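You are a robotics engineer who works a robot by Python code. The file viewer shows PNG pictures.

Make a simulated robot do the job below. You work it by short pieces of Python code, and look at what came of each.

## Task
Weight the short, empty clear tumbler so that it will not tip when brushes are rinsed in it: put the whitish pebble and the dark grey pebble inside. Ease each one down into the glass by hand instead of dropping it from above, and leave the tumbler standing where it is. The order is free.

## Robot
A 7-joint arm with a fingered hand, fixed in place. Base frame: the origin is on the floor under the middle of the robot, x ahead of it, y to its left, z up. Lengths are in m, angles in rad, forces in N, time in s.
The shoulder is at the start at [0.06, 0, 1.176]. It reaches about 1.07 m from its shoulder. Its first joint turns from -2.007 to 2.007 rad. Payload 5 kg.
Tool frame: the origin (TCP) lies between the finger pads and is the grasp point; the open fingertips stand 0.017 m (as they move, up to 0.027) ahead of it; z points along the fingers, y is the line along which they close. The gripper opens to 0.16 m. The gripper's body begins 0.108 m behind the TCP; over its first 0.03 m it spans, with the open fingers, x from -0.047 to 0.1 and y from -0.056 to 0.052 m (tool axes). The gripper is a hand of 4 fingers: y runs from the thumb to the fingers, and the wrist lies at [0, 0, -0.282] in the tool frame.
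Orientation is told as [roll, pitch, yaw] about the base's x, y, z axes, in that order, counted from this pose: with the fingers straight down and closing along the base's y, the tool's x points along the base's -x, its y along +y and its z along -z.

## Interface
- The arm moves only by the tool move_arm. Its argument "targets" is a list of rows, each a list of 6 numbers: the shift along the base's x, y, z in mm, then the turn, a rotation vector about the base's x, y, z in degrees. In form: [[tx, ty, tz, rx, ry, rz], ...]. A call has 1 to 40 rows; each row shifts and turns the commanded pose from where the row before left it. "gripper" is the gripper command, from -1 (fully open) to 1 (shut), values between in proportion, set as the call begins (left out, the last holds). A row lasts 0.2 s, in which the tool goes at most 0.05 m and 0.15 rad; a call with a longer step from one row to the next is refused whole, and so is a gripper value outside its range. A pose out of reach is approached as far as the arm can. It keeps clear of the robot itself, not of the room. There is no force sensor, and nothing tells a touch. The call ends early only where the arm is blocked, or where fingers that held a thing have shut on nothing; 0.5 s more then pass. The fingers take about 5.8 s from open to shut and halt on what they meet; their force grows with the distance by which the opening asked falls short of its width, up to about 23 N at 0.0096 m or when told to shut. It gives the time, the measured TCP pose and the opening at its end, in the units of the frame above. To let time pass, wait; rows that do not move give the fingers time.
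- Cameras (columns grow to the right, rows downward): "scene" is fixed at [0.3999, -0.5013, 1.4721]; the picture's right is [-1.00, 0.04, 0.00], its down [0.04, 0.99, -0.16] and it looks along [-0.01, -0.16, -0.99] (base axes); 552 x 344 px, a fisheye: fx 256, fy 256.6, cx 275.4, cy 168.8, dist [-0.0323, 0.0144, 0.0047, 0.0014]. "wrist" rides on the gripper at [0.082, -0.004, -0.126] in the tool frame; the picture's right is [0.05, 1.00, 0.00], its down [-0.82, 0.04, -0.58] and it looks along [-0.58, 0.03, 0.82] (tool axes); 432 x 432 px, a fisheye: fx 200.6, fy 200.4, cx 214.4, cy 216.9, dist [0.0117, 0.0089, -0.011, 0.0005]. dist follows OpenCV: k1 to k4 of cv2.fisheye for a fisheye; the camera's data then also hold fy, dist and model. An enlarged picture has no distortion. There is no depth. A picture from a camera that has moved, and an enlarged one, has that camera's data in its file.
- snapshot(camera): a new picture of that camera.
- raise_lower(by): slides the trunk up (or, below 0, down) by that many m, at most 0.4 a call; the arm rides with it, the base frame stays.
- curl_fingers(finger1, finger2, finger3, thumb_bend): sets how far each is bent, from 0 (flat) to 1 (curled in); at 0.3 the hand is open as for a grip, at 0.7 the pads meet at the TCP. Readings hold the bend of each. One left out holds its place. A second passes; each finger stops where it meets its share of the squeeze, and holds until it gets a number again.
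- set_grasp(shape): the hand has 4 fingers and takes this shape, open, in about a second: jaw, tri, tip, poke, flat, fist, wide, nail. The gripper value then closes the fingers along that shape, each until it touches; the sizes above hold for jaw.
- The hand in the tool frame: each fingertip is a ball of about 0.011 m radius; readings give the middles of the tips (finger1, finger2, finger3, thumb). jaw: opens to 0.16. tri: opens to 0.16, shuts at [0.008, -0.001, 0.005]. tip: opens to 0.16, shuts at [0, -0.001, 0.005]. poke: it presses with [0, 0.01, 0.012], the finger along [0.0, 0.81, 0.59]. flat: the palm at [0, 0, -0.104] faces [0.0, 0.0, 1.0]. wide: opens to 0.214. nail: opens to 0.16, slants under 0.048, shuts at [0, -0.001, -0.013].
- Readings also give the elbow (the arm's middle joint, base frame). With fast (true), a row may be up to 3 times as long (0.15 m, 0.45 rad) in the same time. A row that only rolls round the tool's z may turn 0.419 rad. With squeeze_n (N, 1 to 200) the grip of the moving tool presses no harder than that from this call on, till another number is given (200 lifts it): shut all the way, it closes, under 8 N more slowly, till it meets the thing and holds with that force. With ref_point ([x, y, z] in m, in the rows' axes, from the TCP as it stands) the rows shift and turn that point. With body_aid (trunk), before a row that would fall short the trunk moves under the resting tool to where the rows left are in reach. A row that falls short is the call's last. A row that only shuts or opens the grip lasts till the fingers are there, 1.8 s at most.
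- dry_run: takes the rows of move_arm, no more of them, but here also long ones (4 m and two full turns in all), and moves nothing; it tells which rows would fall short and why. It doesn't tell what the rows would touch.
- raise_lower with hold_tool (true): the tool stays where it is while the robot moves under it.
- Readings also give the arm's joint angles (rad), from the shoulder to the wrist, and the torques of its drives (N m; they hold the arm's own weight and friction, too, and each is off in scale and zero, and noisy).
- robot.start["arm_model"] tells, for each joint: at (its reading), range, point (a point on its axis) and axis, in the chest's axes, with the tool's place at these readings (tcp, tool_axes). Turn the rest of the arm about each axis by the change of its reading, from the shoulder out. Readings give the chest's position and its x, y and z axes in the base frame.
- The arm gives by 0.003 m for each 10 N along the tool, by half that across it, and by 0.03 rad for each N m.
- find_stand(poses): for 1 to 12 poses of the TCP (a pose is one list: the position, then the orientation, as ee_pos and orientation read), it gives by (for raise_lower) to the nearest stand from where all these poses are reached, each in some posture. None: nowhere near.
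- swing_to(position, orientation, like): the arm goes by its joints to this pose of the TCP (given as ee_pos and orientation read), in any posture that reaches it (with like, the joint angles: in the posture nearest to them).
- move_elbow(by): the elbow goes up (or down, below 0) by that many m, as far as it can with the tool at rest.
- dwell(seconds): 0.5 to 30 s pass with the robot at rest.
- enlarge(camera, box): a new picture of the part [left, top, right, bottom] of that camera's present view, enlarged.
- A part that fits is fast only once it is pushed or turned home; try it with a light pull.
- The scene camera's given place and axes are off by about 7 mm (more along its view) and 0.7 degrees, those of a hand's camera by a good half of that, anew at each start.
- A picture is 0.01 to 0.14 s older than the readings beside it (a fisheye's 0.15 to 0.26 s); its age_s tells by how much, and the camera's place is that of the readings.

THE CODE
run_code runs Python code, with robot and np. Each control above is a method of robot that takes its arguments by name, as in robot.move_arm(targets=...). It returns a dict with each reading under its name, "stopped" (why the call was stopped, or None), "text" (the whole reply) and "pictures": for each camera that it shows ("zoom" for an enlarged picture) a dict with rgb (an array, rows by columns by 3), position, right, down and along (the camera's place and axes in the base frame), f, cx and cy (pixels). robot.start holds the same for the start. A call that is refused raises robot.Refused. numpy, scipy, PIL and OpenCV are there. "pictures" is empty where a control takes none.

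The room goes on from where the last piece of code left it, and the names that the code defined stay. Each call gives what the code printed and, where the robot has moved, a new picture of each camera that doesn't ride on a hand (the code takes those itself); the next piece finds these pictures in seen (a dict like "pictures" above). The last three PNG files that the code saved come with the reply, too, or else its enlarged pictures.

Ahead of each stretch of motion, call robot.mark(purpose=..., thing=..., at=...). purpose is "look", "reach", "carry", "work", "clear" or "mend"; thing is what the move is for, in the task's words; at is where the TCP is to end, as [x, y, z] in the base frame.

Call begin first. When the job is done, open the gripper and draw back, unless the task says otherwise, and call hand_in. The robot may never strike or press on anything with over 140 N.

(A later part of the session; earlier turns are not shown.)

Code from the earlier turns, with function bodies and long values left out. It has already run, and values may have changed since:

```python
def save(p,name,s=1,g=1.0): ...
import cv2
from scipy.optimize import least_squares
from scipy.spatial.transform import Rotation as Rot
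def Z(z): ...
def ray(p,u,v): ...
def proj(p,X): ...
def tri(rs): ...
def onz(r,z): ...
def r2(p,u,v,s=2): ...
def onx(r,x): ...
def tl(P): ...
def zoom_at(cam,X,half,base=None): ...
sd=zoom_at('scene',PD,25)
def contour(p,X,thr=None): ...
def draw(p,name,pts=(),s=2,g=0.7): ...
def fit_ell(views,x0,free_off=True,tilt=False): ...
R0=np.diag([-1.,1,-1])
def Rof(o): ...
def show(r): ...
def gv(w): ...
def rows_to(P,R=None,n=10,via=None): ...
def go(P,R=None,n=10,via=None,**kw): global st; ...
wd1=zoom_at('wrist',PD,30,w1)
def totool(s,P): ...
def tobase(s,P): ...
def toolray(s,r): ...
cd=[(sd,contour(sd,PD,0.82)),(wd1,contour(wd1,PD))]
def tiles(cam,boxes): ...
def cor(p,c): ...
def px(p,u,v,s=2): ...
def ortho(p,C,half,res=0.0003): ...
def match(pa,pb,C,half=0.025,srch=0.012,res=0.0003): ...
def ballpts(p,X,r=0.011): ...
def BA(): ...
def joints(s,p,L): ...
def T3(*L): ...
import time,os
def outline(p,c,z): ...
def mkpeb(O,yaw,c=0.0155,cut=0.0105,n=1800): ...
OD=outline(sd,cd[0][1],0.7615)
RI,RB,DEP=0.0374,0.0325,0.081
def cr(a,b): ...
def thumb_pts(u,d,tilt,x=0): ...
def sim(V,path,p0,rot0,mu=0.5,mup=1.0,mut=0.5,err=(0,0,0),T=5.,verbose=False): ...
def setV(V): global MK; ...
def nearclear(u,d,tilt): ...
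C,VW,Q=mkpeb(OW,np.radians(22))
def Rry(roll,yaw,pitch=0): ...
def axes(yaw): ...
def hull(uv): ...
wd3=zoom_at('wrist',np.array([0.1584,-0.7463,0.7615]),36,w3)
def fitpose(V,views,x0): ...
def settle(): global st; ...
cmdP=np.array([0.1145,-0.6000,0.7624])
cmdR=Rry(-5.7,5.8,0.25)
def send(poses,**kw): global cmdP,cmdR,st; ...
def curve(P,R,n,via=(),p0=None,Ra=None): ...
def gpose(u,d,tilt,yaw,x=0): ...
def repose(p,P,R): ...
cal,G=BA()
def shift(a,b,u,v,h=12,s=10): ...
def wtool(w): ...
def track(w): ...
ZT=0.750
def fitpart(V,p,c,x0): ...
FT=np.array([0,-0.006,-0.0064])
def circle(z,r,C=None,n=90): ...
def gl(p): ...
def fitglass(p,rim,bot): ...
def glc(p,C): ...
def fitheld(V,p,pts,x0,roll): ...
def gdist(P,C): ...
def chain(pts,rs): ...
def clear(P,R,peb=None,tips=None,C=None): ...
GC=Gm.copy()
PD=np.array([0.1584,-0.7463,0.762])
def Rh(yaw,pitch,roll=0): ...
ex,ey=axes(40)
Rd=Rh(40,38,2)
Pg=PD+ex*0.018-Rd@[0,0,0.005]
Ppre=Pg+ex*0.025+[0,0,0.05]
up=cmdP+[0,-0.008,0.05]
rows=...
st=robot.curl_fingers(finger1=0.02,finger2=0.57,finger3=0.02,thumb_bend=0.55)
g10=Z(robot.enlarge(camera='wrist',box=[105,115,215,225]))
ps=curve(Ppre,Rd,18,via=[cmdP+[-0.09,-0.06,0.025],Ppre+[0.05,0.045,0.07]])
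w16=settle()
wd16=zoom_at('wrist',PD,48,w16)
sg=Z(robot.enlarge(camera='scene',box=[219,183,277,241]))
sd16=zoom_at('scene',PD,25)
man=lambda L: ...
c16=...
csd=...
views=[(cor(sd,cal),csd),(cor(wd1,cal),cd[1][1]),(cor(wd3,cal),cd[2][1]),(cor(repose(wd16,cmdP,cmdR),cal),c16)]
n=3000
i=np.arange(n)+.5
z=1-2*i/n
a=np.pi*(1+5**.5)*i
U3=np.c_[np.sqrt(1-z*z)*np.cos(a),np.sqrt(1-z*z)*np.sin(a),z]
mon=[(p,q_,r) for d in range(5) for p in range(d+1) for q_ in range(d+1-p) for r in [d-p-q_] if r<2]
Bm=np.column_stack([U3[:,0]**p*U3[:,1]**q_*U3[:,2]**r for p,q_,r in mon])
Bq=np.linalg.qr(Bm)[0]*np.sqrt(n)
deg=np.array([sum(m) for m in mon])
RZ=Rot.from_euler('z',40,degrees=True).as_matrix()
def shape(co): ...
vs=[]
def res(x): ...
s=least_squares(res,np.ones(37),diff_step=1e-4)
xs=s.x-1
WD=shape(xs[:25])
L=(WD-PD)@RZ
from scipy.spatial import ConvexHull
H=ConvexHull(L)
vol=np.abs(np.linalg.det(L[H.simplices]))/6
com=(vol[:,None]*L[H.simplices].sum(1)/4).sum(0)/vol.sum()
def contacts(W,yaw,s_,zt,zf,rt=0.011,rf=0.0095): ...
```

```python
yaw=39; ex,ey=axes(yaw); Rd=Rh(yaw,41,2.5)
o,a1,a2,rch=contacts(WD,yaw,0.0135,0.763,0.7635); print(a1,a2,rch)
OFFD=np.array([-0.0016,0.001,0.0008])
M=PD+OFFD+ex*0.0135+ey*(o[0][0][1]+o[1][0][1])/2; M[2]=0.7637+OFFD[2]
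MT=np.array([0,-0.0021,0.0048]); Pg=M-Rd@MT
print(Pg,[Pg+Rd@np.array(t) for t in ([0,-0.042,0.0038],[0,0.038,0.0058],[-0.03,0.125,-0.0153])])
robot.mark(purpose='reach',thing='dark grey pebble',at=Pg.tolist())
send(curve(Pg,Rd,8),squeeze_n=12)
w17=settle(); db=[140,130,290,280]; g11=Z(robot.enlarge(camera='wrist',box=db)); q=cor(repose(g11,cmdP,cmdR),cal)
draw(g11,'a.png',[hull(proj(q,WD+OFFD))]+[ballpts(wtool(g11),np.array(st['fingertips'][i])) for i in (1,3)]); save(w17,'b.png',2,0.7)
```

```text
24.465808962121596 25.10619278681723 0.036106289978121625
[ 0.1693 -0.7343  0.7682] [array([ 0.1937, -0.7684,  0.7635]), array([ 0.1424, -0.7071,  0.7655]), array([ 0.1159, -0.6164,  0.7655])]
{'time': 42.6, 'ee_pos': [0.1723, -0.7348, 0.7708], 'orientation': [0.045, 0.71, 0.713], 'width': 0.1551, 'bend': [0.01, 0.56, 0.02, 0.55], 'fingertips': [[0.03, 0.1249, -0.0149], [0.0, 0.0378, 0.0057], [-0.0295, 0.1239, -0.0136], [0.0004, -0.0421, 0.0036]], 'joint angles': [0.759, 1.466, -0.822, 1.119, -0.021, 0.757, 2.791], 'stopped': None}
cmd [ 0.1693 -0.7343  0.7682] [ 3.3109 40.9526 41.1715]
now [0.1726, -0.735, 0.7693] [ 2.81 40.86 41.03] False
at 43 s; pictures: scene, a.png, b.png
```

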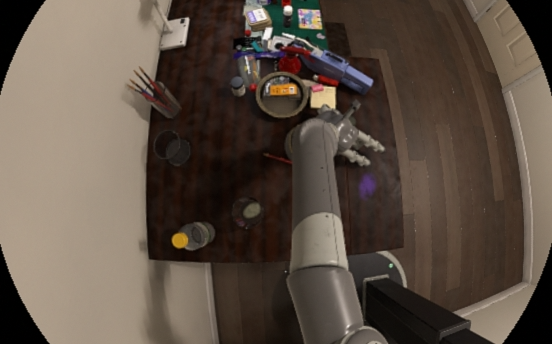

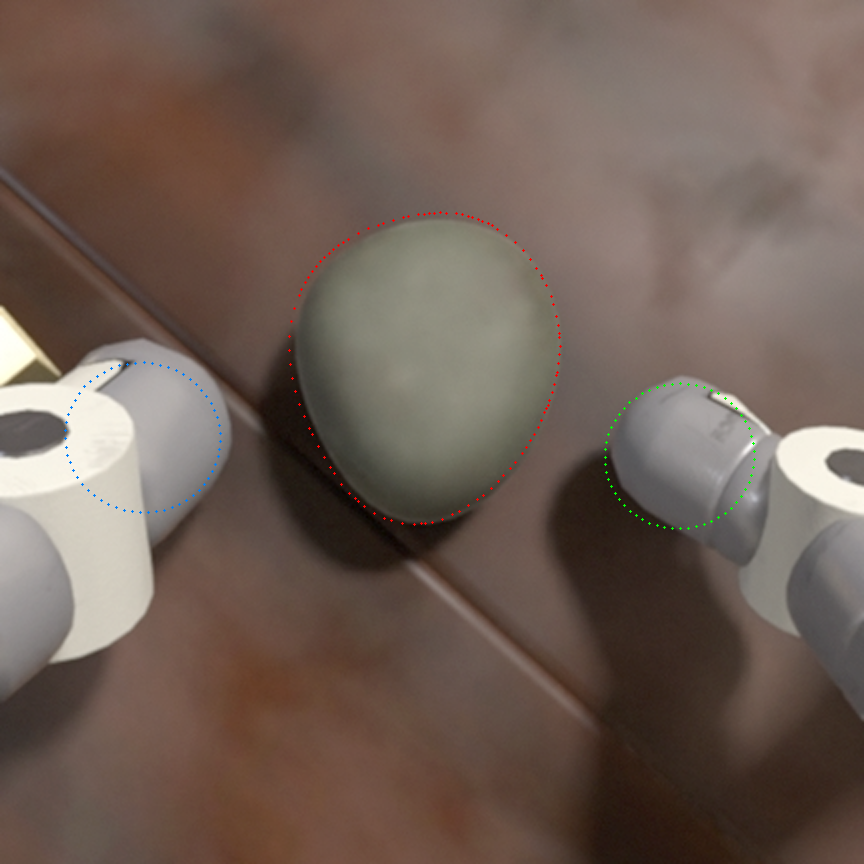

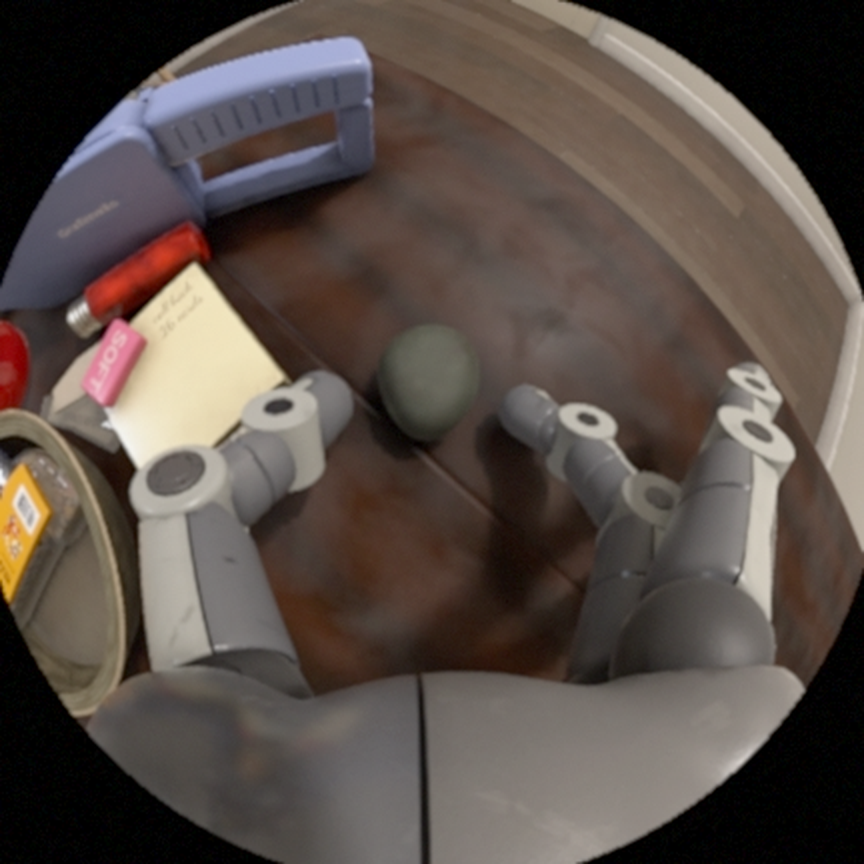

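```python
send(curve(cmdP+[0,0,-0.0028]-ex*0.0005,Rd,2))
w18=settle()
st=robot.curl_fingers(finger2=0.67,thumb_bend=0.66); show(st)
g12=Z(robot.enlarge(camera='wrist',box=db))
st=robot.dwell(seconds=0.6); show(st)
g13=Z(robot.enlarge(camera='wrist',box=db)); save({'rgb':np.hstack([g12['rgb'],g13['rgb']])},'a.png',2,0.7)
```

```text
{'time': 43.5, 'ee_pos': [0.1702, -0.7348, 0.769], 'orientation': [0.038, 0.713, 0.707], 'width': 0.1574, 'bend': [0.01, 0.56, 0.02, 0.52], 'fingertips': [[0.03, 0.1249, -0.0149], [0.0, 0.0378, 0.0057], [-0.0295, 0.1239, -0.0136], [0.0, -0.0444, 0.0022]], 'joint angles': [0.759, 1.468, -0.824, 1.122, -0.016, 0.749, 2.798], 'stopped': None}
cmd [ 0.1689 -0.7346  0.7654] [ 3.3109 40.9526 41.1715]
now [0.1714, -0.7346, 0.7683] [ 2.31 40.86 40.73] False
{'time': 44.8, 'ee_pos': [0.1716, -0.7366, 0.7707], 'orientation': [0.03, 0.714, 0.706], 'width': 0.1538, 'bend': [0.02, 0.63, 0.02, 0.58], 'fingertips': [[0.03, 0.1242, -0.0155], [-0.0002, 0.0236, 0.0067], [-0.0295, 0.1239, -0.0136], [0.0004, -0.0395, 0.0059]], 'joint angles': [0.756, 1.464, -0.824, 1.126, -0.014, 0.74, 2.8], 'stopped': None}
{'time': 46.3, 'ee_pos': [0.1716, -0.7367, 0.7707], 'orientation': [0.03, 0.714, 0.706], 'width': 0.1536, 'bend': [0.02, 0.67, 0.02, 0.58], 'fingertips': [[0.03, 0.1242, -0.0155], [-0.0007, 0.0167, 0.0063], [-0.0295, 0.1239, -0.0136], [0.0004, -0.0395, 0.0059]], 'joint angles': [0.756, 1.464, -0.824, 1.126, -0.014, 0.74, 2.8], 'stopped': None}
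at 46 s; pictures: scene, a.png
```

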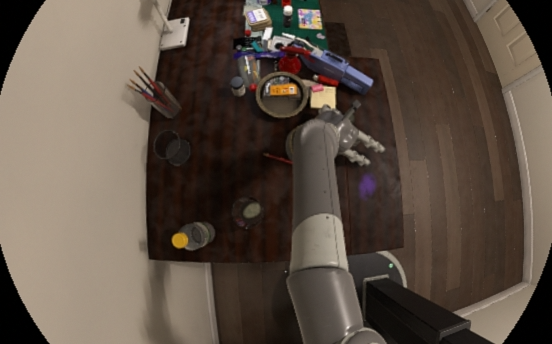

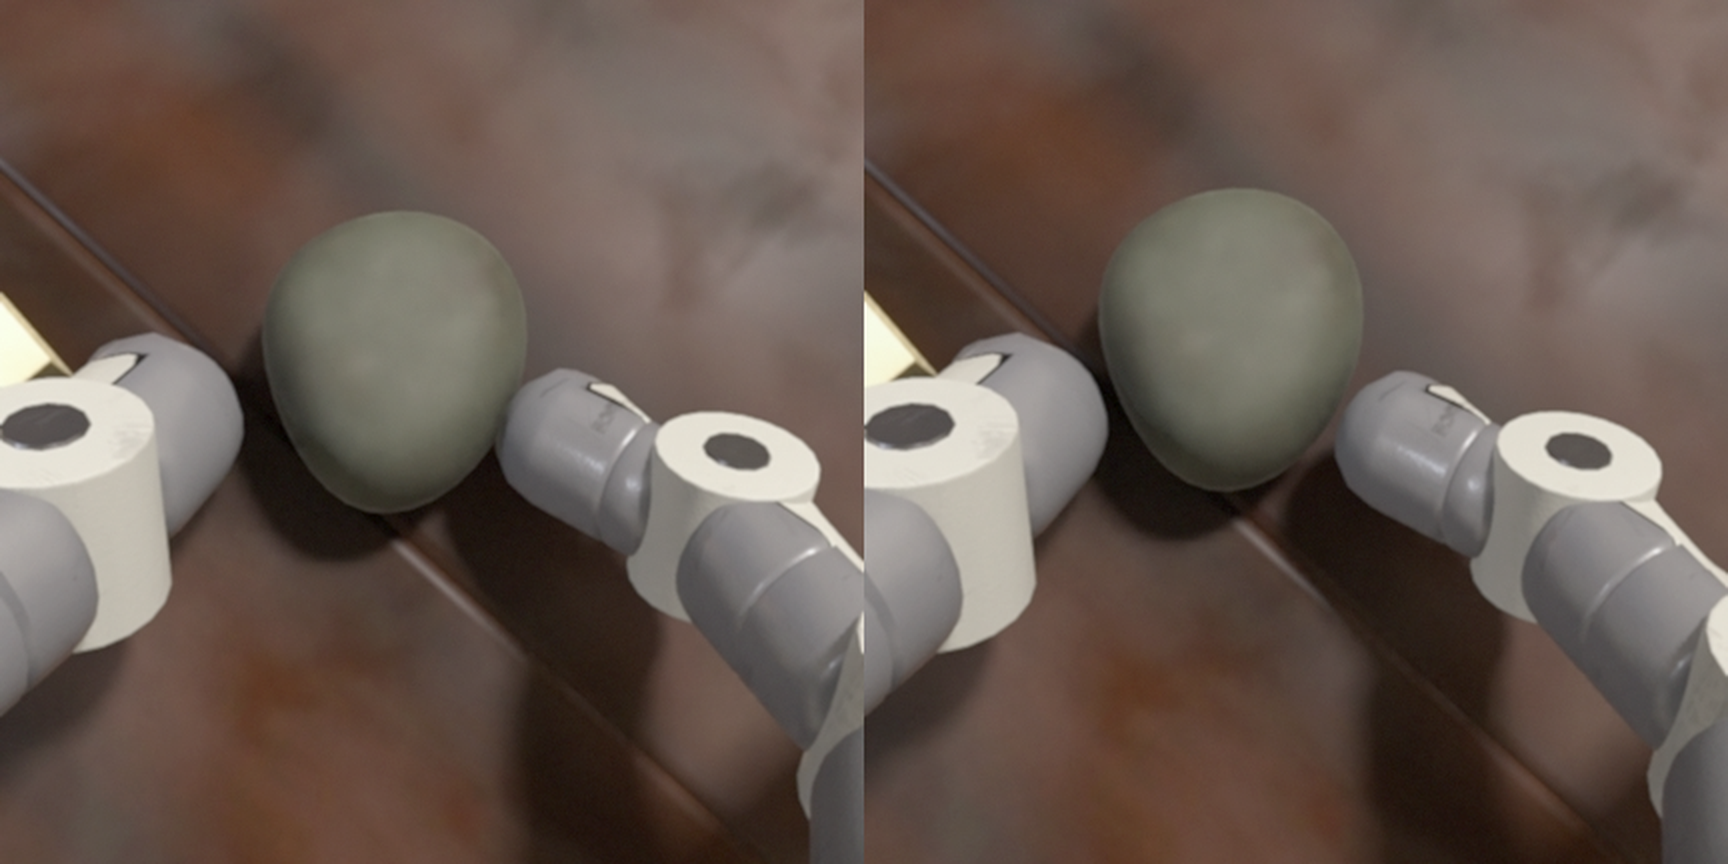

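```python
VD=(WD-PD)
pts=man([(1238-864,188),(1190-864,196),(1140-864,228),(1108-864,272),(1099-864,320),(1108-864,375),(1135-864,430),(1170-864,473),(1215-864,491),(1260-864,483),(1305-864,447),(1340-864,397),(1363-864,330),(1357-864,270),(1330-864,222),(1285-864,194)])
fp=fitpart(VD,repose(g13,np.array(st['ee_pos']),Rof(st['orientation'])),np.repeat(pts,3,0),[PD[0]+0.003,PD[1]-0.008,0,0.762]); print(fp)
fp2=fitpart(VD,g13,np.repeat(pts,3,0),[PD[0]+0.003,PD[1]-0.008,0,0.762]); print(fp2)
xm=(fp[0]+fp2[0])/2; PD2=np.r_[xm[:2],0.762]; dy=np.degrees(xm[2])
o,a1,a2,rch=contacts(WD,39,0.012,0.7668,0.7662); print(a1,a2,rch,o)
yaw=39+dy; ex,ey=axes(yaw); Rd=Rh(yaw,39,1.0)
OFFD=np.array([-0.0018,0.0008,0.001])
M=PD2+OFFD+ex*0.012+ey*(o[0][0][1]+o[1][0][1])/2; M[2]=0.7666+OFFD[2]
MT=np.array([0,-0.003,0.0050]); Pg=M-Rd@MT; print(Pg,Pg-cmdP)
robot.mark(purpose='mend',thing='dark grey pebble',at=Pg.tolist())
st=robot.curl_fingers(finger2=0.60,thumb_bend=0.56); show(st)
send(curve(Pg,Rd,4,via=[(cmdP+Pg)/2+[0,0,0.008]]))
w19=settle(); g14=Z(robot.enlarge(camera='wrist',box=db)); q=cor(repose(g14,cmdP,cmdR),cal)
WD2=VD@Rot.from_euler('z',xm[2]).as_matrix().T+PD2
draw(g14,'a.png',[hull(proj(q,WD2+OFFD))]+[ballpts(wtool(g14),np.array(st['fingertips'][i])) for i in (1,3)]); print(st['joint torques'])
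```

```text
(array([ 0.1609, -0.7576, -0.0325]), np.float64(-1.8636651738561327), np.float64(0.14575762448091237), np.float64(0.7658145061063864))
(array([ 0.1632, -0.7579, -0.0333]), np.float64(-1.909786769656468), np.float64(0.05554924021919544), np.float64(0.7660089869600409))
27.88037821434215 25.992264242300028 0.034606289978121624 [(array([ 0.012 , -0.0284,  0.7668]), array([ 0.0078, -0.0186,  0.7641]), array([ 0.3834, -0.8903,  0.2458])), (array([0.012 , 0.0261, 0.7662]), array([0.008 , 0.0175, 0.7646]), array([0.4153, 0.8935, 0.171 ]))]
[ 0.1713 -0.7464  0.7715] [ 0.0024 -0.0118  0.0061]
{'time': 47.6, 'ee_pos': [0.1703, -0.7341, 0.7706], 'orientation': [0.034, 0.711, 0.705], 'width': 0.1563, 'bend': [0.02, 0.6, 0.02, 0.55], 'fingertips': [[0.03, 0.1242, -0.0155], [-0.0005, 0.0293, 0.0069], [-0.0295, 0.1239, -0.0136], [0.0004, -0.0426, 0.0045]], 'joint angles': [0.756, 1.464, -0.824, 1.127, -0.014, 0.742, 2.8], 'stopped': None}
{'time': 48.8, 'ee_pos': [0.1721, -0.7468, 0.771], 'orientation': [0.026, 0.683, 0.659], 'width': 0.1561, 'bend': [0.02, 0.6, 0.02, 0.56], 'fingertips': [[0.03, 0.1242, -0.0155], [-0.0005, 0.0293, 0.0069], [-0.0295, 0.1239, -0.0136], [-0.0002, -0.042, 0.0045]], 'joint angles': [0.806, 1.477, -0.815, 1.035, -0.016, 0.827, 2.773], 'stopped': None}
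cmd [ 0.1713 -0.7464  0.7715] [ 1.2867 38.9929 37.923 ]
now [0.1718, -0.7461, 0.7706] [ 1.5  39.11 37.91] False
[0.81, -31.57, -9.59, -5.23, -0.52, -0.48, 0.08]
at 49 s; pictures: scene, a.png
```

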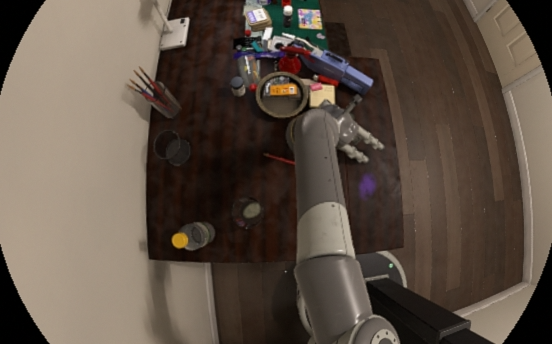

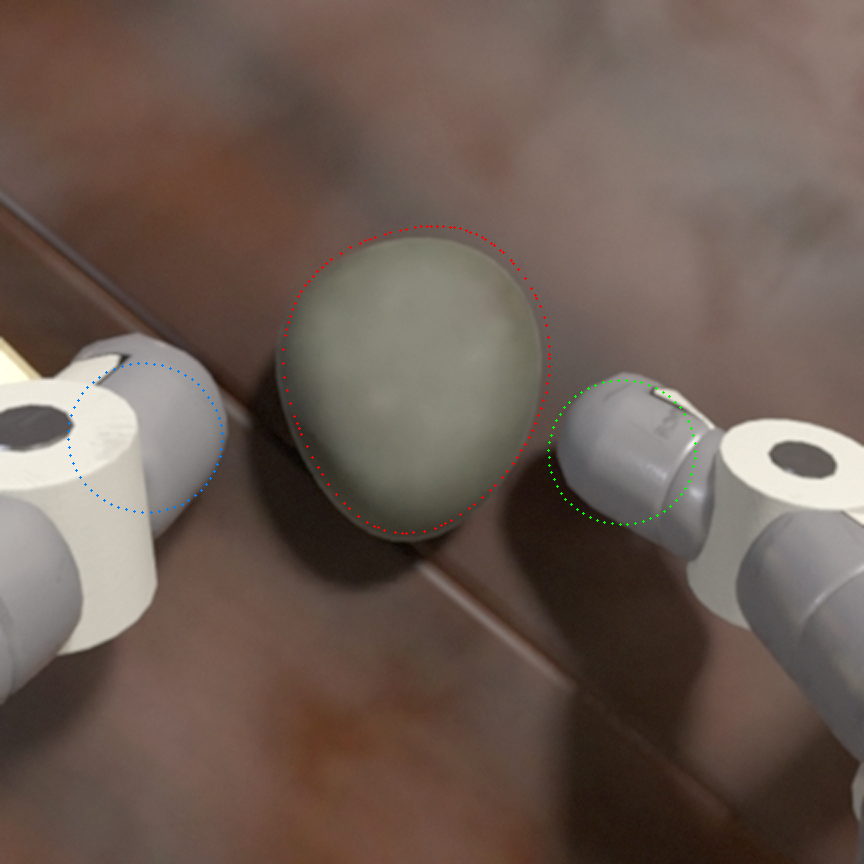

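```python
st=robot.curl_fingers(finger2=0.67,thumb_bend=0.66); show(st)
g12=Z(robot.enlarge(camera='wrist',box=db))
st=robot.dwell(seconds=0.5); show(st)
g13=Z(robot.enlarge(camera='wrist',box=db)); save({'rgb':np.hstack([g12['rgb'],g13['rgb']])},'a.png',2,0.7)
```

```text
{'time': 50.1, 'ee_pos': [0.1726, -0.7469, 0.7712], 'orientation': [0.026, 0.683, 0.66], 'width': 0.1301, 'bend': [0.02, 0.65, 0.02, 0.67], 'fingertips': [[0.03, 0.1242, -0.0155], [-0.0002, 0.0211, 0.0074], [-0.0295, 0.1239, -0.0136], [-0.0006, -0.0163, 0.0013]], 'joint angles': [0.808, 1.477, -0.815, 1.035, -0.017, 0.829, 2.773], 'stopped': None}
{'time': 50.6, 'ee_pos': [0.1725, -0.7469, 0.7711], 'orientation': [0.026, 0.683, 0.659], 'width': 0.1363, 'bend': [0.02, 0.67, 0.02, 0.66], 'fingertips': [[0.03, 0.1242, -0.0155], [-0.0005, 0.0186, 0.0064], [-0.0295, 0.1239, -0.0136], [0.0004, -0.0239, 0.0047]], 'joint angles': [0.808, 1.477, -0.815, 1.035, -0.017, 0.829, 2.773], 'stopped': None}
at 51 s; pictures: scene, a.png
```

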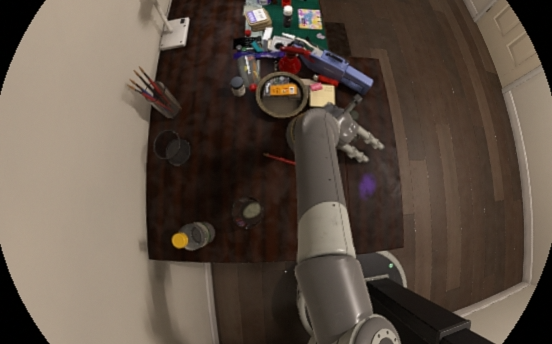

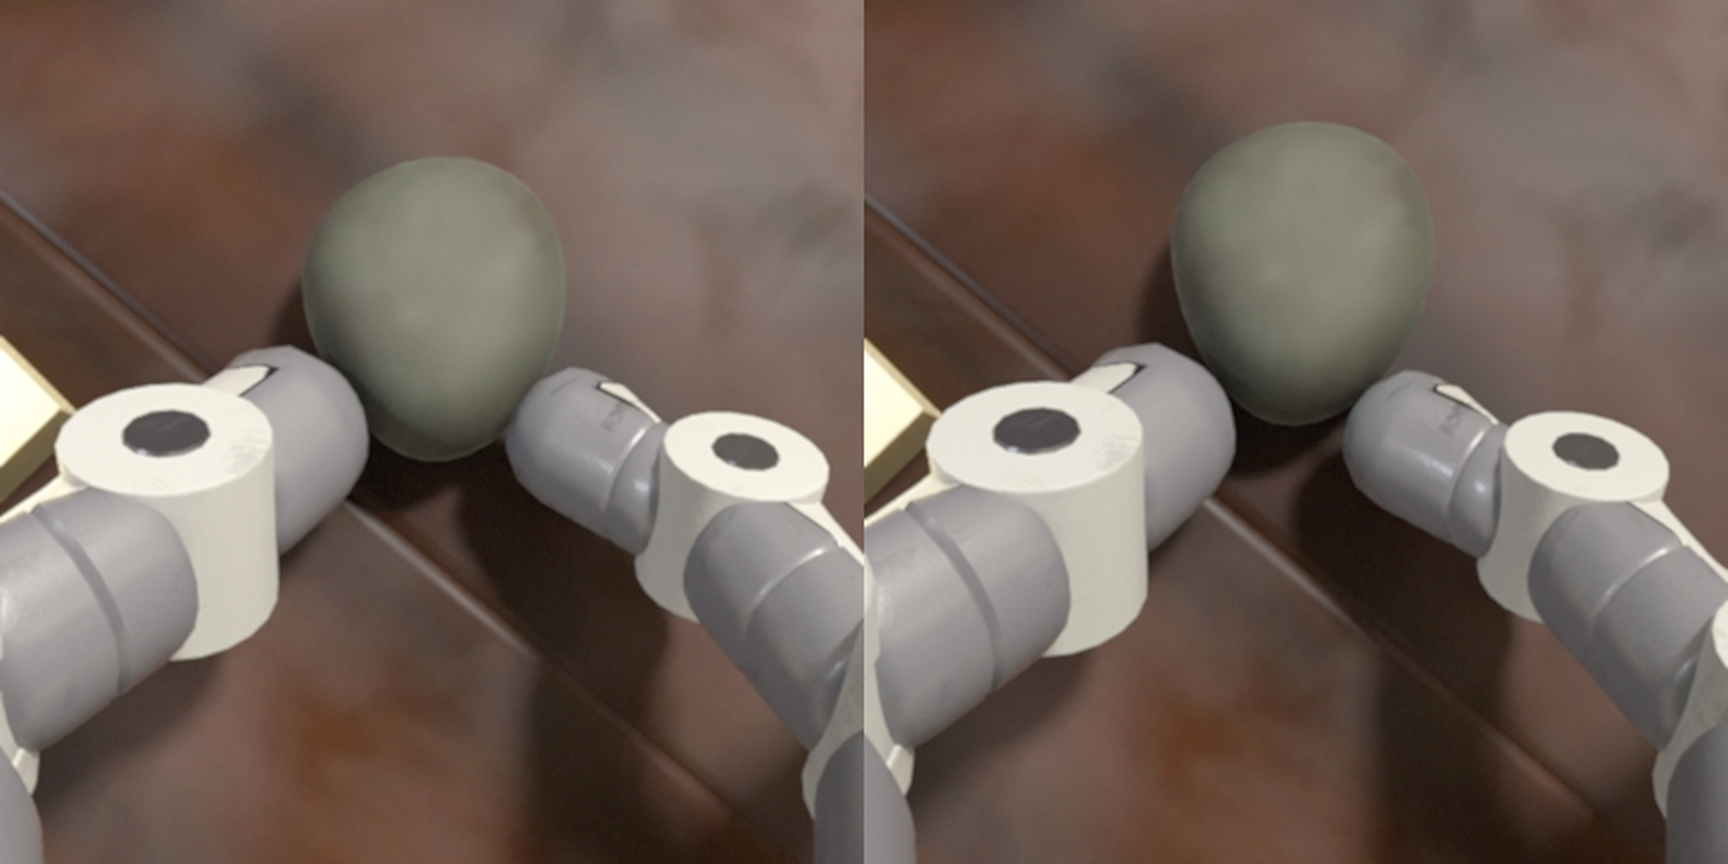

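```python
import inspect
setV(VW)
path=[(-0.006,0.016,22)]*2
a=np.radians(35); p0=[0,-0.006+0.0295*np.cos(a),-0.016+0.0295*np.sin(a)]
for kw in (dict(mu=.3,mup=.3),dict(mu=.4,mup=.4),dict(mu=.5,mup=.3),dict(mu=.2,mup=.2)):
    print('first, as done',kw,sim(VW,path,p0,33.5,T=1.0,err=(0,-0.001,0),**kw))
LD=(WD-PD)@Rot.from_euler('z',39,degrees=True).as_matrix(); VDs=(LD-com)[::2]; setV(VDs)
TH=np.array([[0,0],[-0.004,0.0225],[-0.0145,0.063]])
TT=np.array([0,-0.0595,0.0055]); THM=chain([TT,[0,-0.0635,-0.017],[0,-0.074,-0.0575]],[0.012,0.013,0.015])
for tl,u0,d0 in ((38,0.003,0.0155),(42,0.006,0.014)):
    path=[(u0,d0,tl),(0.0045,0.023,29),(0.004,0.031,21),(0.003,0.038,15),(-0.002,0.039,9),(-0.008,0.039,2),(-0.014,0.039,-4)]
    print([clear(*gpose(*a,6))['thumb'] for a in path])
    a=np.radians(tl+11.5); p0=[0,u0+0.032*np.cos(a),-d0+0.032*np.sin(a)]
    W=VDs@Rot.from_euler('x',a).as_matrix().T+p0; print('gap',gdist(W,np.zeros(3)).min(),W[:,2].min(),p0)
    for kw in (dict(mu=.3,mup=.3,mut=.3),dict(mu=.5,mup=.3),dict(mu=.2,mup=.2,mut=.3),dict(mu=.45,mup=.45)):
        print(tl,kw,sim(VDs,path,p0,tl+11.5,T=3.5,err=(0,-0.001,0),verbose=(kw['mu']==.3),**kw))
```

```text
first, as done {'mu': 0.3, 'mup': 0.3} (np.float64(0.17), array([-0.   ,  0.02 , -0.004]), array([-0. ,  0.6,  0. ]))
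first, as done {'mu': 0.4, 'mup': 0.4} (np.float64(0.17), array([-0.   ,  0.019, -0.002]), array([-0. ,  0.3,  0. ]))
first, as done {'mu': 0.5, 'mup': 0.3} (np.float64(1.02), array([ 0.003,  0.001, -0.066]), array([0. , 0.5, 0. ]))
first, as done {'mu': 0.2, 'mup': 0.2} (np.float64(1.05), array([ 0.001,  0.006, -0.067]), array([0. , 0.5, 0. ]))
[0.6, 2.7, 3.6, 4.1, 4.7, 5.0, 3.9]
gap 0.0026598512065823237 -0.008299794541726059 [0, np.float64(0.023782337546565877), np.float64(0.00883299089920099)]
0.3 [ 0.0018  0.0252 -0.0101] up [-0.21 -0.98  0.03] long [ 0.62 -0.16 -0.77] Fh 0.77 tip [ 0.      0.002  -0.0155]
0.6 [ 0.0018  0.0258 -0.0126] up [-0.21 -0.98 -0.02] long [ 0.65 -0.12 -0.75] Fh 0.78 tip [ 0.      0.0026 -0.0187]
0.9 [ 0.0019  0.0266 -0.0174] up [-0.22 -0.98 -0.03] long [ 0.64 -0.12 -0.76] Fh 0.72 tip [ 0.      0.0035 -0.0236]
1.2 [ 0.0018  0.0263 -0.0227] up [-0.21 -0.98 -0.02] long [ 0.65 -0.12 -0.75] Fh 0.68 tip [ 0.      0.0031 -0.0287]
1.5 [ 0.0017  0.0259 -0.0282] up [-0.2  -0.98  0.03] long [ 0.67 -0.15 -0.72] Fh 0.70 tip [ 0.      0.0026 -0.0335]
1.8 [ 0.0015  0.0254 -0.034 ] up [-0.18 -0.98  0.1 ] long [ 0.69 -0.2  -0.7 ] Fh 0.66 tip [ 0.     0.002 -0.038]
2.1 [-0.0059  0.0216 -0.0586] up [-0.15 -0.99 -0.02] long [ 0.83 -0.12 -0.55] Fh 0.07 tip [ 0.     -0.0012 -0.0386]
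2.4 [-0.0139  0.0138 -0.0595] up [ 0.65 -0.65 -0.39] long [ 0.71  0.71 -0.01] Fh 0.11 tip [ 0.     -0.0047 -0.039 ]
2.7 [-0.0097  0.0043 -0.0683] up [-0.26 -0.08 -0.96] long [ 0.94  0.21 -0.27] Fh 0.20 tip [ 0.     -0.0086 -0.039 ]
3.0 [-0.0092  0.0076 -0.0691] up [-0.27 -0.26 -0.93] long [ 0.94  0.13 -0.31] Fh 0.04 tip [ 0.     -0.0124 -0.039 ]
3.3 [-0.0092  0.0076 -0.0691] up [-0.27 -0.26 -0.93] long [ 0.94  0.12 -0.31] Fh 0.03 tip [ 0.    -0.015 -0.039]
38 {'mu': 0.3, 'mup': 0.3, 'mut': 0.3} (np.float64(0.49), array([-0.009,  0.008, -0.069]), array([0.1, 4.5, 0. ]))
38 {'mu': 0.5, 'mup': 0.3} (np.float64(0.48), array([-0.009,  0.002, -0.069]), array([-0.2,  2.5,  0. ]))
38 {'mu': 0.2, 'mup': 0.2, 'mut': 0.3} (np.float64(0.77), array([ 0.002, -0.006, -0.069]), array([0.3, 5.7, 0. ]))
38 {'mu': 0.45, 'mup': 0.45} (np.float64(0.47), array([-0.011, -0.001, -0.069]), array([0.1, 1.8, 0. ]))
[0.4, 2.7, 3.6, 4.1, 4.7, 5.0, 3.9]
gap 0.004165546329224754 -0.006223211638449954 [0, np.float64(0.025034329176042924), np.float64(0.011723419539750953)]
0.3 [ 0.0017  0.0252 -0.0026] up [-0.21 -0.98 -0.04] long [ 0.57 -0.09 -0.82] Fh 0.75 tip [ 0.     0.005 -0.014]
0.6 [ 0.0018  0.0249 -0.0071] up [-0.22 -0.98 -0.  ] long [ 0.59 -0.13 -0.8 ] Fh 0.49 tip [ 0.      0.0044 -0.0178]
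0.9 [ 0.0019  0.0243 -0.0136] up [-0.21 -0.98  0.05] long [ 0.57 -0.16 -0.81] Fh 0.49 tip [ 0.      0.0035 -0.0236]
1.2 [ 0.0018  0.024  -0.0187] up [-0.21 -0.98  0.05] long [ 0.57 -0.16 -0.8 ] Fh 0.54 tip [ 0.      0.0031 -0.0287]
1.5 [ 0.0018  0.0236 -0.0238] up [-0.21 -0.98  0.07] long [ 0.57 -0.18 -0.8 ] Fh 0.58 tip [ 0.      0.0026 -0.0335]
1.8 [ 0.0018  0.0232 -0.0287] up [-0.21 -0.97  0.11] long [ 0.56 -0.21 -0.8 ] Fh 0.57 tip [ 0.     0.002 -0.038]
2.1 [ 0.0021  0.0226 -0.0359] up [-0.21 -0.97  0.1 ] long [ 0.68 -0.22 -0.7 ] Fh 0.66 tip [ 0.     -0.0012 -0.0386]
2.4 [-0.011   0.0152 -0.0596] up [-0.   -0.96 -0.26] long [ 0.92  0.1  -0.38] Fh 0.19 tip [ 0.     -0.0047 -0.039 ]
2.7 [-0.0086  0.0071 -0.0691] up [-0.06 -0.34 -0.94] long [ 0.71  0.64 -0.28] Fh 1.63 tip [ 0.     -0.0086 -0.039 ]
3.0 [-0.0088  0.008  -0.0691] up [-0.1  -0.36 -0.93] long [ 0.74  0.6  -0.31] Fh 0.05 tip [ 0.     -0.0124 -0.039 ]
3.3 [-0.0089  0.0081 -0.0691] up [-0.1  -0.36 -0.93] long [ 0.74  0.59 -0.31] Fh 0.03 tip [ 0.    -0.015 -0.039]
42 {'mu': 0.3, 'mup': 0.3, 'mut': 0.3} (np.float64(0.47), array([-0.009,  0.008, -0.069]), array([0.1, 1.8, 0. ]))
42 {'mu': 0.5, 'mup': 0.3} (np.float64(0.44), array([-0.004,  0.007, -0.069]), array([-0. ,  1.1,  0. ]))
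42 {'mu': 0.2, 'mup': 0.2, 'mut': 0.3} (np.float64(0.5), array([-0.006, -0.   , -0.069]), array([0.2, 3.5, 0. ]))
42 {'mu': 0.45, 'mup': 0.45} (np.float64(0.49), array([-0.011, -0.001, -0.069]), array([0. , 0.5, 0. ]))
at 51 s; pictures: none, as the robot has not moved
```

```python
def T3s(*L): 
    X,e=tri([r2(cor(p,cal),u,v,s) for p,u,v,s in L]); return X,np.array(e)
print(T3s((sg,442,369,1.5),(g10,366,433,2)),T3s((sg,448,408,1.5),(g10,411,415,2)),T3s((sg,505,413,1.5),(g10,422,362,2)))
q=cor(sg,cal); GC2=np.mean([onz(r2(q,u,v,1.5),G[2]) for u,v in ((226,413),(625,401),(432,205),(418,609))],0); print('rim',GC2,GC2[:2]-G[:2])
OW2=outline(sg,contour(sg,np.r_[GC2[0]-0.003,GC2[1]-0.005,0.778],0.93),0.778); print(OW2.mean(0),np.ptp(OW2,axis=0))
print([onz(r2(q,u,v,1.5),0.778)-GC2 for u,v in ((375,455),(565,305),(473,381))])
pts=man([(1313-864,122),(1265-864,129),(1215-864,160),(1182-864,200),(1172-864,250),(1180-864,305),(1205-864,360),(1240-864,405),(1285-864,424),(1330-864,417),(1375-864,380),(1410-864,330),(1433-864,262),(1427-864,205),(1400-864,157),(1358-864,128)])
f1=fitpart(VD,repose(g13,cmdP,cmdR),np.repeat(pts,3,0),[0.144,-0.768,0,0.7625]); print(f1)
def sim2(V,path,p0,rot0,WP,mu=0.5,mup=1.0,mut=0.5,err=(0,0,0),T=5.,rt=0.011,verbose=False):
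    m=0.065; I=m/5*np.array([.02**2+.013**2,.024**2+.013**2,.024**2+.02**2]); dt=5e-4;k=3000;cdm=10
    p=np.array(p0,float)+err; R=Rot.from_euler('x',rot0,degrees=True).as_matrix(); v=np.zeros(3);w=np.zeros(3); sp={}; g=np.zeros(3)
    path=np.array(path,float); ts=np.linspace(0.4,T-0.3,len(path)); vmax=0
    for it in range(int(T/dt)):
        t=it*dt; th=thumb_pts(*[np.interp(t,ts,path[:,j]) for j in range(3)])+err
        thv=(th-tho)/dt if it else th*0; tho=th
        W=V@R.T+p; cs=[]
        for j,A,B,rr in ((0,th[0],th[1],rt),(1,th[1],th[2],rt),(-1,WP[0],WP[1],0.015)):
            e=B-A; s=np.clip((W-A)@e/(e@e),0,1); D=W-A-np.outer(s,e); d2=np.einsum('ij,ij->i',D,D); i=d2.argmin(); d=d2[i]**.5
            if d<rr: cs.append((j,W[i],D[i]/d,rr-d,mup if j>=0 else mu,thv[j]+s[i]*(thv[j+1]-thv[j]) if j>=0 else 0))
        Wg=W-g; r=np.hypot(Wg[:,0],Wg[:,1]); zc=np.minimum(Wg[:,2],-0.002); dr=r-(RI+0.002+zc*(RI-RB)/DEP); dz=Wg[:,2]-zc; dd=np.hypot(dr,dz)
        for j,mk in enumerate(MK):
            i=mk[dd[mk].argmin()]
            if dd[i]<0.002: n=np.array([Wg[i,0]/r[i]*dr[i],Wg[i,1]/r[i]*dr[i],dz[i]+0.06*abs(dr[i])]); cs.append((2+j,W[i],n/np.linalg.norm(n),0.002-dd[i],mu,0))
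        F=np.array([0,0,-9.81*m]);M=-w*2e-5;Fg=np.zeros(3); ns={}
        for key,P,n,pen,mm,vo in cs:
            a=P-p; vr=v+cr(w,a)-vo; vn=vr@n; N=max(0,k*pen-cdm*vn); s=sp.get(key,np.zeros(3))+vr*dt; s-=n*(s@n); f=-k*s-5*(vr-vn*n); fn=np.sqrt(f@f)
            if fn>mm*N: f*=mm*N/fn; s=-f/k
            ns[key]=s; f=f+N*n; F=F+f; M=M+cr(a,f)
            if key>=2 or key<0: Fg-=f
        sp=ns; Fh=np.hypot(*Fg[:2]); lim=min(mut*(2.5-Fg[2]),0.08/max(p[2]+0.092,0.01))
        if Fh>lim: g[:2]+=Fg[:2]/Fh*(Fh-lim)/30*dt
        v=v+F/m*dt; w=w+R@((R.T@M)/I)*dt; p=p+v*dt; R=cv2.Rodrigues(w*dt)[0]@R; vmax=max(vmax,-v[2])
        if verbose and it%600==599: print(round(t,1),p,'up',R[:,2].round(2),'Fh %.2f'%Fh,'tip',th[0],[c[0] for c in cs])
    return round(float(vmax),2),p.round(3),(g*1000).round(1)
WP=np.array([[-0.015,-0.008,-0.069],[0.007,0.001,-0.069]])
tl,u0,d0=44,0.0105,0.0135
path=[(u0,d0,tl),(0.011,0.022,35),(0.010,0.031,26),(0.008,0.038,18),(0.003,0.039,13),(-0.002,0.039,8),(-0.008,0.039,2),(-0.014,0.039,-4)]
print([clear(*gpose(*a,6))['thumb'] for a in path])
a=np.radians(tl+11.5); p0=[0,u0+0.031*np.cos(a),-d0+0.031*np.sin(a)]
W=VDs@Rot.from_euler('x',a).as_matrix().T+p0; print('gap',gdist(W,np.zeros(3)).min(),W[:,2].min(),p0)
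for kw in (dict(mu=.3,mup=.3,mut=.3),dict(mu=.5,mup=.3),dict(mu=.2,mup=.2,mut=.3),dict(mu=.45,mup=.45)):
    print(kw,sim2(VDs,path,p0,tl+11.5,WP,T=3.5,err=(0,-0.001,0),verbose=(kw['mu']==.3),**kw))
print('thin',sim2(VDs*[1,1,.85],path,p0,tl+11.5,WP,T=3.5,err=(0,-0.001,0),mu=.3,mup=.3,mut=.3,verbose=True))
```

```text
(array([ 0.4658, -0.505 ,  0.7743]), array([0.0008, 0.0008])) (array([ 0.4655, -0.4962,  0.7647]), array([0.0009, 0.0009])) (array([ 0.4519, -0.495 ,  0.7768]), array([0.0005, 0.0005]))
rim [ 0.463  -0.498   0.8421] [ 0.0001 -0.0003]
[ 0.4578 -0.5042] [0.0453 0.0376]
[array([ 0.018 ,  0.0103, -0.0641]), array([-0.0251, -0.0204, -0.0641]), array([-0.0041, -0.0047, -0.0641])]
(array([ 0.1452, -0.7649, -0.0528]), np.float64(-3.0264617380556147), np.float64(0.5206606037321466), np.float64(0.6161409665968272))
[1.5, 2.6, 3.7, 5.4, 5.5, 5.6, 5.0, 3.9]
gap 0.002145176155378417 -0.006282634926647374 [0, np.float64(0.02805859334466982), np.float64(0.012047911847282487)]
0.3 [-0.0023  0.0775 -0.1073] up [-0.17  0.91 -0.38] Fh 0.00 tip [ 0.      0.0095 -0.0135] []
0.6 [-0.0062  0.1361 -1.0048] up [ 0.01 -0.89 -0.45] Fh 0.00 tip [ 0.      0.0097 -0.0177] []
0.9 [-0.0101  0.1947 -2.7851] up [-0.05 -0.85  0.52] Fh 0.00 tip [ 0.      0.0098 -0.0242] []
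1.2 [-0.0139  0.2532 -5.4484] up [-0.12 -0.54  0.83] Fh 0.00 tip [ 0.     0.009 -0.031] []
1.5 [-0.0178  0.3118 -8.9946] up [-0.17 -0.36  0.92] Fh 0.00 tip [ 0.      0.0075 -0.0362] []
1.8 [ -0.0216   0.3704 -13.4236] up [-0.2  -0.27  0.94] Fh 0.00 tip [ 0.      0.0045 -0.0385] []
2.1 [ -0.0255   0.429  -18.7356] up [-0.21 -0.23  0.95] Fh 0.00 tip [ 0.      0.0008 -0.039 ] []
2.4 [ -0.0293   0.4876 -24.9305] up [-0.22 -0.21  0.95] Fh 0.00 tip [ 0.    -0.003 -0.039] []
2.7 [ -0.0332   0.5461 -32.0083] up [-0.23 -0.2   0.95] Fh 0.00 tip [ 0.     -0.0075 -0.039 ] []
3.0 [ -0.0371   0.6047 -39.9689] up [-0.23 -0.2   0.95] Fh 0.00 tip [ 0.    -0.012 -0.039] []
3.3 [ -0.0409   0.6633 -48.8125] up [-0.23 -0.2   0.95] Fh 0.00 tip [ 0.    -0.015 -0.039] []
{'mu': 0.3, 'mup': 0.3, 'mut': 0.3} (32.91, array([ -0.043,   0.702, -55.199]), array([0. , 0.1, 0. ]))
{'mu': 0.5, 'mup': 0.3} (32.81, array([ -0.008,   0.669, -54.86 ]), array([-0. ,  0.2,  0. ]))
{'mu': 0.2, 'mup': 0.2, 'mut': 0.3} (32.93, array([ -0.034,   0.713, -55.28 ]), array([0. , 0.1, 0. ]))
{'mu': 0.45, 'mup': 0.45} (32.87, array([ -0.024,   0.69 , -55.064]), array([0. , 0.2, 0. ]))
0.3 [ 0.0001  0.0753 -0.1162] up [ 0.01  0.44 -0.9 ] Fh 0.00 tip [ 0.      0.0095 -0.0135] []
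0.6 [-0.0004  0.1285 -1.0276] up [-0.   -0.68  0.73] Fh 0.00 tip [ 0.      0.0097 -0.0177] []
0.9 [-0.0008  0.1817 -2.822 ] up [0.01 0.49 0.87] Fh 0.00 tip [ 0.      0.0098 -0.0242] []
1.2 [-0.0012  0.2349 -5.4992] up [0.02 0.88 0.48] Fh 0.00 tip [ 0.     0.009 -0.031] []
1.5 [-0.0016  0.2881 -9.0593] up [0.02 0.97 0.25] Fh 0.00 tip [ 0.      0.0075 -0.0362] []
1.8 [ -0.002    0.3413 -13.5024] up [0.02 0.99 0.14] Fh 0.00 tip [ 0.      0.0045 -0.0385] []
2.1 [ -0.0025   0.3946 -18.8283] up [0.02 1.   0.09] Fh 0.00 tip [ 0.      0.0008 -0.039 ] []
2.4 [ -0.0029   0.4478 -25.0371] up [0.02 1.   0.07] Fh 0.00 tip [ 0.    -0.003 -0.039] []
2.7 [ -0.0033   0.501  -32.1289] up [0.02 1.   0.06] Fh 0.00 tip [ 0.     -0.0075 -0.039 ] []
3.0 [ -0.0037   0.5542 -40.1035] up [0.02 1.   0.05] Fh 0.00 tip [ 0.    -0.012 -0.039] []
3.3 [ -0.0041   0.6074 -48.961 ] up [0.02 1.   0.05] Fh 0.00 tip [ 0.    -0.015 -0.039] []
thin (32.96, array([ -0.004,   0.643, -55.357]), array([-0. ,  0.2,  0. ]))
at 51 s; pictures: none, as the robot has not moved
```

```python
C_,VD2,Q_=mkpeb(OD,np.radians(40),c=0.0155,cut=0.0095,n=1200); VD2=VD2*[0.97,0.98,1]
def trial(V,tl,gap,mu,mup,dth=0,dz=0,T=0.7):
    setV(V); a=np.radians(tl+11.5+dth); Wr=V@Rot.from_euler('x',a).as_matrix().T; rel=np.array([0,0.031*np.cos(a),0.031*np.sin(a)])
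    for u in np.arange(-0.015,0.02,0.00025):
        d=max([d for d in np.arange(0.005,0.025,0.0005) if nc(u,d,tl)>0.001],default=0.005)
        if gdist(Wr+rel+[0,u,-d+dz],np.zeros(3)).min()<gap: break
    r=sim2(V,[(u,d-dz,tl)]*2,rel+[0,u,-d+dz],tl+11.5+dth,WP,mu=mu,mup=mup,mut=0.35,T=T+0.01)
    return u,d,r
def nc(u,d,tl):
    al=np.radians(tl+11); return (u+RI)*np.cos(al)-d*np.sin(al)-0.0128
t0=time.time()
for tl in (26,31,36,41):
    for gap,dz in ((0.0003,0),(0.002,0),(0.0003,0.002)):
        out=[]
        for V in (VDs,VD2):
            for mu,mup in ((.25,.25),(.5,.3),(.42,.42)):
                u,d,r=trial(V,tl,gap,mu,mup,dz=dz); out.append('%4.0f/%.2f'%(r[1][2]*1000,r[0]) if r[1][2]>-0.1 else '   OUT   ')
        print(tl,gap,dz,'u %.4f d %.4f'%(u,d),*out)
print(time.time()-t0)
```

```text
26 0.0003 0 u -0.0055 d 0.0190  -54/0.99    1/0.14    1/0.16  -46/0.85  -44/0.81   -1/0.06
26 0.002 0 u -0.0067 d 0.0175  -55/0.99  -52/0.91  -54/0.91  -46/0.85  -45/0.82  -45/0.82
26 0.0003 0.002 u -0.0050 d 0.0200  -55/0.96  -54/0.95  -54/0.90  -46/0.85   -1/0.07   -0/0.06
31 0.0003 0 u -0.0017 d 0.0185  -55/0.77  -55/0.60  -55/0.62    2/0.06    2/0.06    2/0.05
31 0.002 0 u -0.0030 d 0.0175  -55/0.93  -56/0.89  -54/0.91    1/0.14    1/0.13    1/0.11
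31 0.0003 0.002 u -0.0012 d 0.0195  -56/0.61  -55/0.69    3/0.16    2/0.07    3/0.06    3/0.06
36 0.0003 0 u 0.0023 d 0.0180  -12/0.38    5/0.14    5/0.15    4/0.06    4/0.05    4/0.05
36 0.002 0 u 0.0008 d 0.0165  -17/0.40  -15/0.43  -15/0.43    4/0.13    4/0.11    5/0.11
36 0.0003 0.002 u 0.0033 d 0.0190   -9/0.36    6/0.14   -8/0.33    5/0.04    5/0.03    6/0.03
41 0.0003 0 u 0.0065 d 0.0165    8/0.12    8/0.11    8/0.12    7/0.05    7/0.04    7/0.05
41 0.002 0 u 0.0050 d 0.0155   -4/0.33   -4/0.33   -3/0.31    7/0.12    7/0.11    7/0.11
41 0.0003 0.002 u 0.0080 d 0.0175    0/0.22   10/0.11   10/0.11    8/0.04    9/0.04    9/0.04
29.484183073043823
at 51 s; pictures: none, as the robot has not moved
```

```python
for yw in (30,39,48):
    for s_ in (-0.003,-0.001,0.001):
        o,a1,a2,rch=contacts(WD,yw,s_,0.7635,0.7628); print(yw,s_,o[0][0][1].round(4),o[1][0][1].round(4),o[0][2].round(2),o[1][2].round(2),'%.0f %.0f'%(a1,a2))
PD3=np.r_[f1[0][:2],0.762]; yaw=39+f1[1]; ex,ey=axes(yaw); Rp=Rry(-11.5,yaw)
Fw=np.r_[PD3[:2],ZT+0.0132]-ex*0.001+ey*(0.0195+0.0105+0.001)
Ppick=Fw-Rp@FT; print(Ppick,Ppick+Rp@[0,-0.0762,0.0047])
robot.mark(purpose='mend',thing='dark grey pebble',at=Ppick.tolist())
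ps=curve(Ppick+[0,0,0.034],Rp,30,via=[cmdP+[0,0,0.05],Ppick+[0,0,0.05]])
send(curve(*ps[5],3))
st=robot.curl_fingers(finger1=0.82,finger2=0.78,finger3=0.82,thumb_bend=0.40); show(st)
send(curve(Ppick+[0,0,0.034],Rp,22,via=[cmdP+[0,0,0.025],Ppick+[0,0,0.05]]),squeeze_n=10)
w20=settle(); wd20=zoom_at('wrist',PD3,56,w20); WD3=VD@Rot.from_euler('z',f1[0][2]).as_matrix().T+PD3
draw(wd20,'a.png',[hull(proj(cor(repose(wd20,cmdP,cmdR),cal),WD3))]); save(w20,'b.png',2,0.7)
```

```text
30 -0.003 -0.032 0.0287 [-0.06 -1.   -0.07] [-0.1   0.99 -0.05] 6 6
30 -0.001 -0.032 0.0289 [ 0.01 -1.   -0.06] [-0.04  1.   -0.04] 5 3
30 0.001 -0.032 0.0289 [ 0.08 -1.   -0.05] [ 0.02  1.   -0.02] 7 1
39 -0.003 -0.0318 0.0288 [-0.05 -1.   -0.04] [-0.07  1.   -0.07] 4 5
39 -0.001 -0.0318 0.0289 [ 0.02 -1.   -0.03] [-0.01  1.   -0.06] 3 3
39 0.001 -0.0317 0.0289 [ 0.08 -1.   -0.02] [ 0.04  1.   -0.05] 6 3
48 -0.003 -0.0315 0.029 [-0.04 -1.   -0.01] [-0.04  1.   -0.06] 3 4
48 -0.001 -0.0316 0.029 [ 0.02 -1.   -0.01] [ 0.01  1.   -0.07] 1 4
48 0.001 -0.0315 0.029 [ 0.07 -1.    0.01] [ 0.07  1.   -0.07] 4 5
[ 0.1235 -0.7367  0.7557] [ 0.1679 -0.7979  0.7663]
{'time': 51.7, 'ee_pos': [0.169, -0.7466, 0.7882], 'orientation': [-0.014, 0.588, 0.644], 'width': 0.1348, 'bend': [0.02, 0.69, 0.02, 0.66], 'fingertips': [[0.03, 0.1242, -0.0155], [0.0, 0.0142, 0.0054], [-0.0295, 0.1239, -0.0136], [-0.0001, -0.0201, 0.0032]], 'joint angles': [0.852, 1.375, -0.744, 1.103, 0.024, 0.784, 2.683], 'stopped': None}
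cmd [ 0.1688 -0.7459  0.7886] [-0.8696 33.6655 36.9861]
{'time': 53.0, 'ee_pos': [0.1694, -0.7465, 0.788], 'orientation': [-0.014, 0.588, 0.644], 'width': 0.1425, 'bend': [0.21, 0.77, 0.22, 0.55], 'fingertips': [[0.0295, 0.1015, 0.0021], [-0.0002, -0.0034, -0.0038], [-0.0306, 0.101, 0.0021], [0.0003, -0.0524, 0.0071]], 'joint angles': [0.852, 1.375, -0.744, 1.101, 0.024, 0.784, 2.683], 'stopped': None}
{'time': 57.9, 'ee_pos': [0.1248, -0.7373, 0.7888], 'orientation': [-0.202, 0.001, 0.629], 'width': 0.0757, 'bend': [0.69, 0.78, 0.71, 0.41], 'fingertips': [[0.0301, 0.0092, 0.0097], [0.0001, -0.0061, -0.0068], [-0.0296, 0.0053, 0.0072], [-0.0003, -0.0756, 0.0042]], 'joint angles': [1.403, 1.169, -0.229, 1.134, 0.26, 0.845, 2.044], 'stopped': None}
cmd [ 0.1235 -0.7367  0.7897] [-11.5      0.      35.9735]
now [0.1245, -0.7372, 0.7887] [-11.57   0.27  36.1 ] False
at 58 s; pictures: scene, a.png, b.png
```

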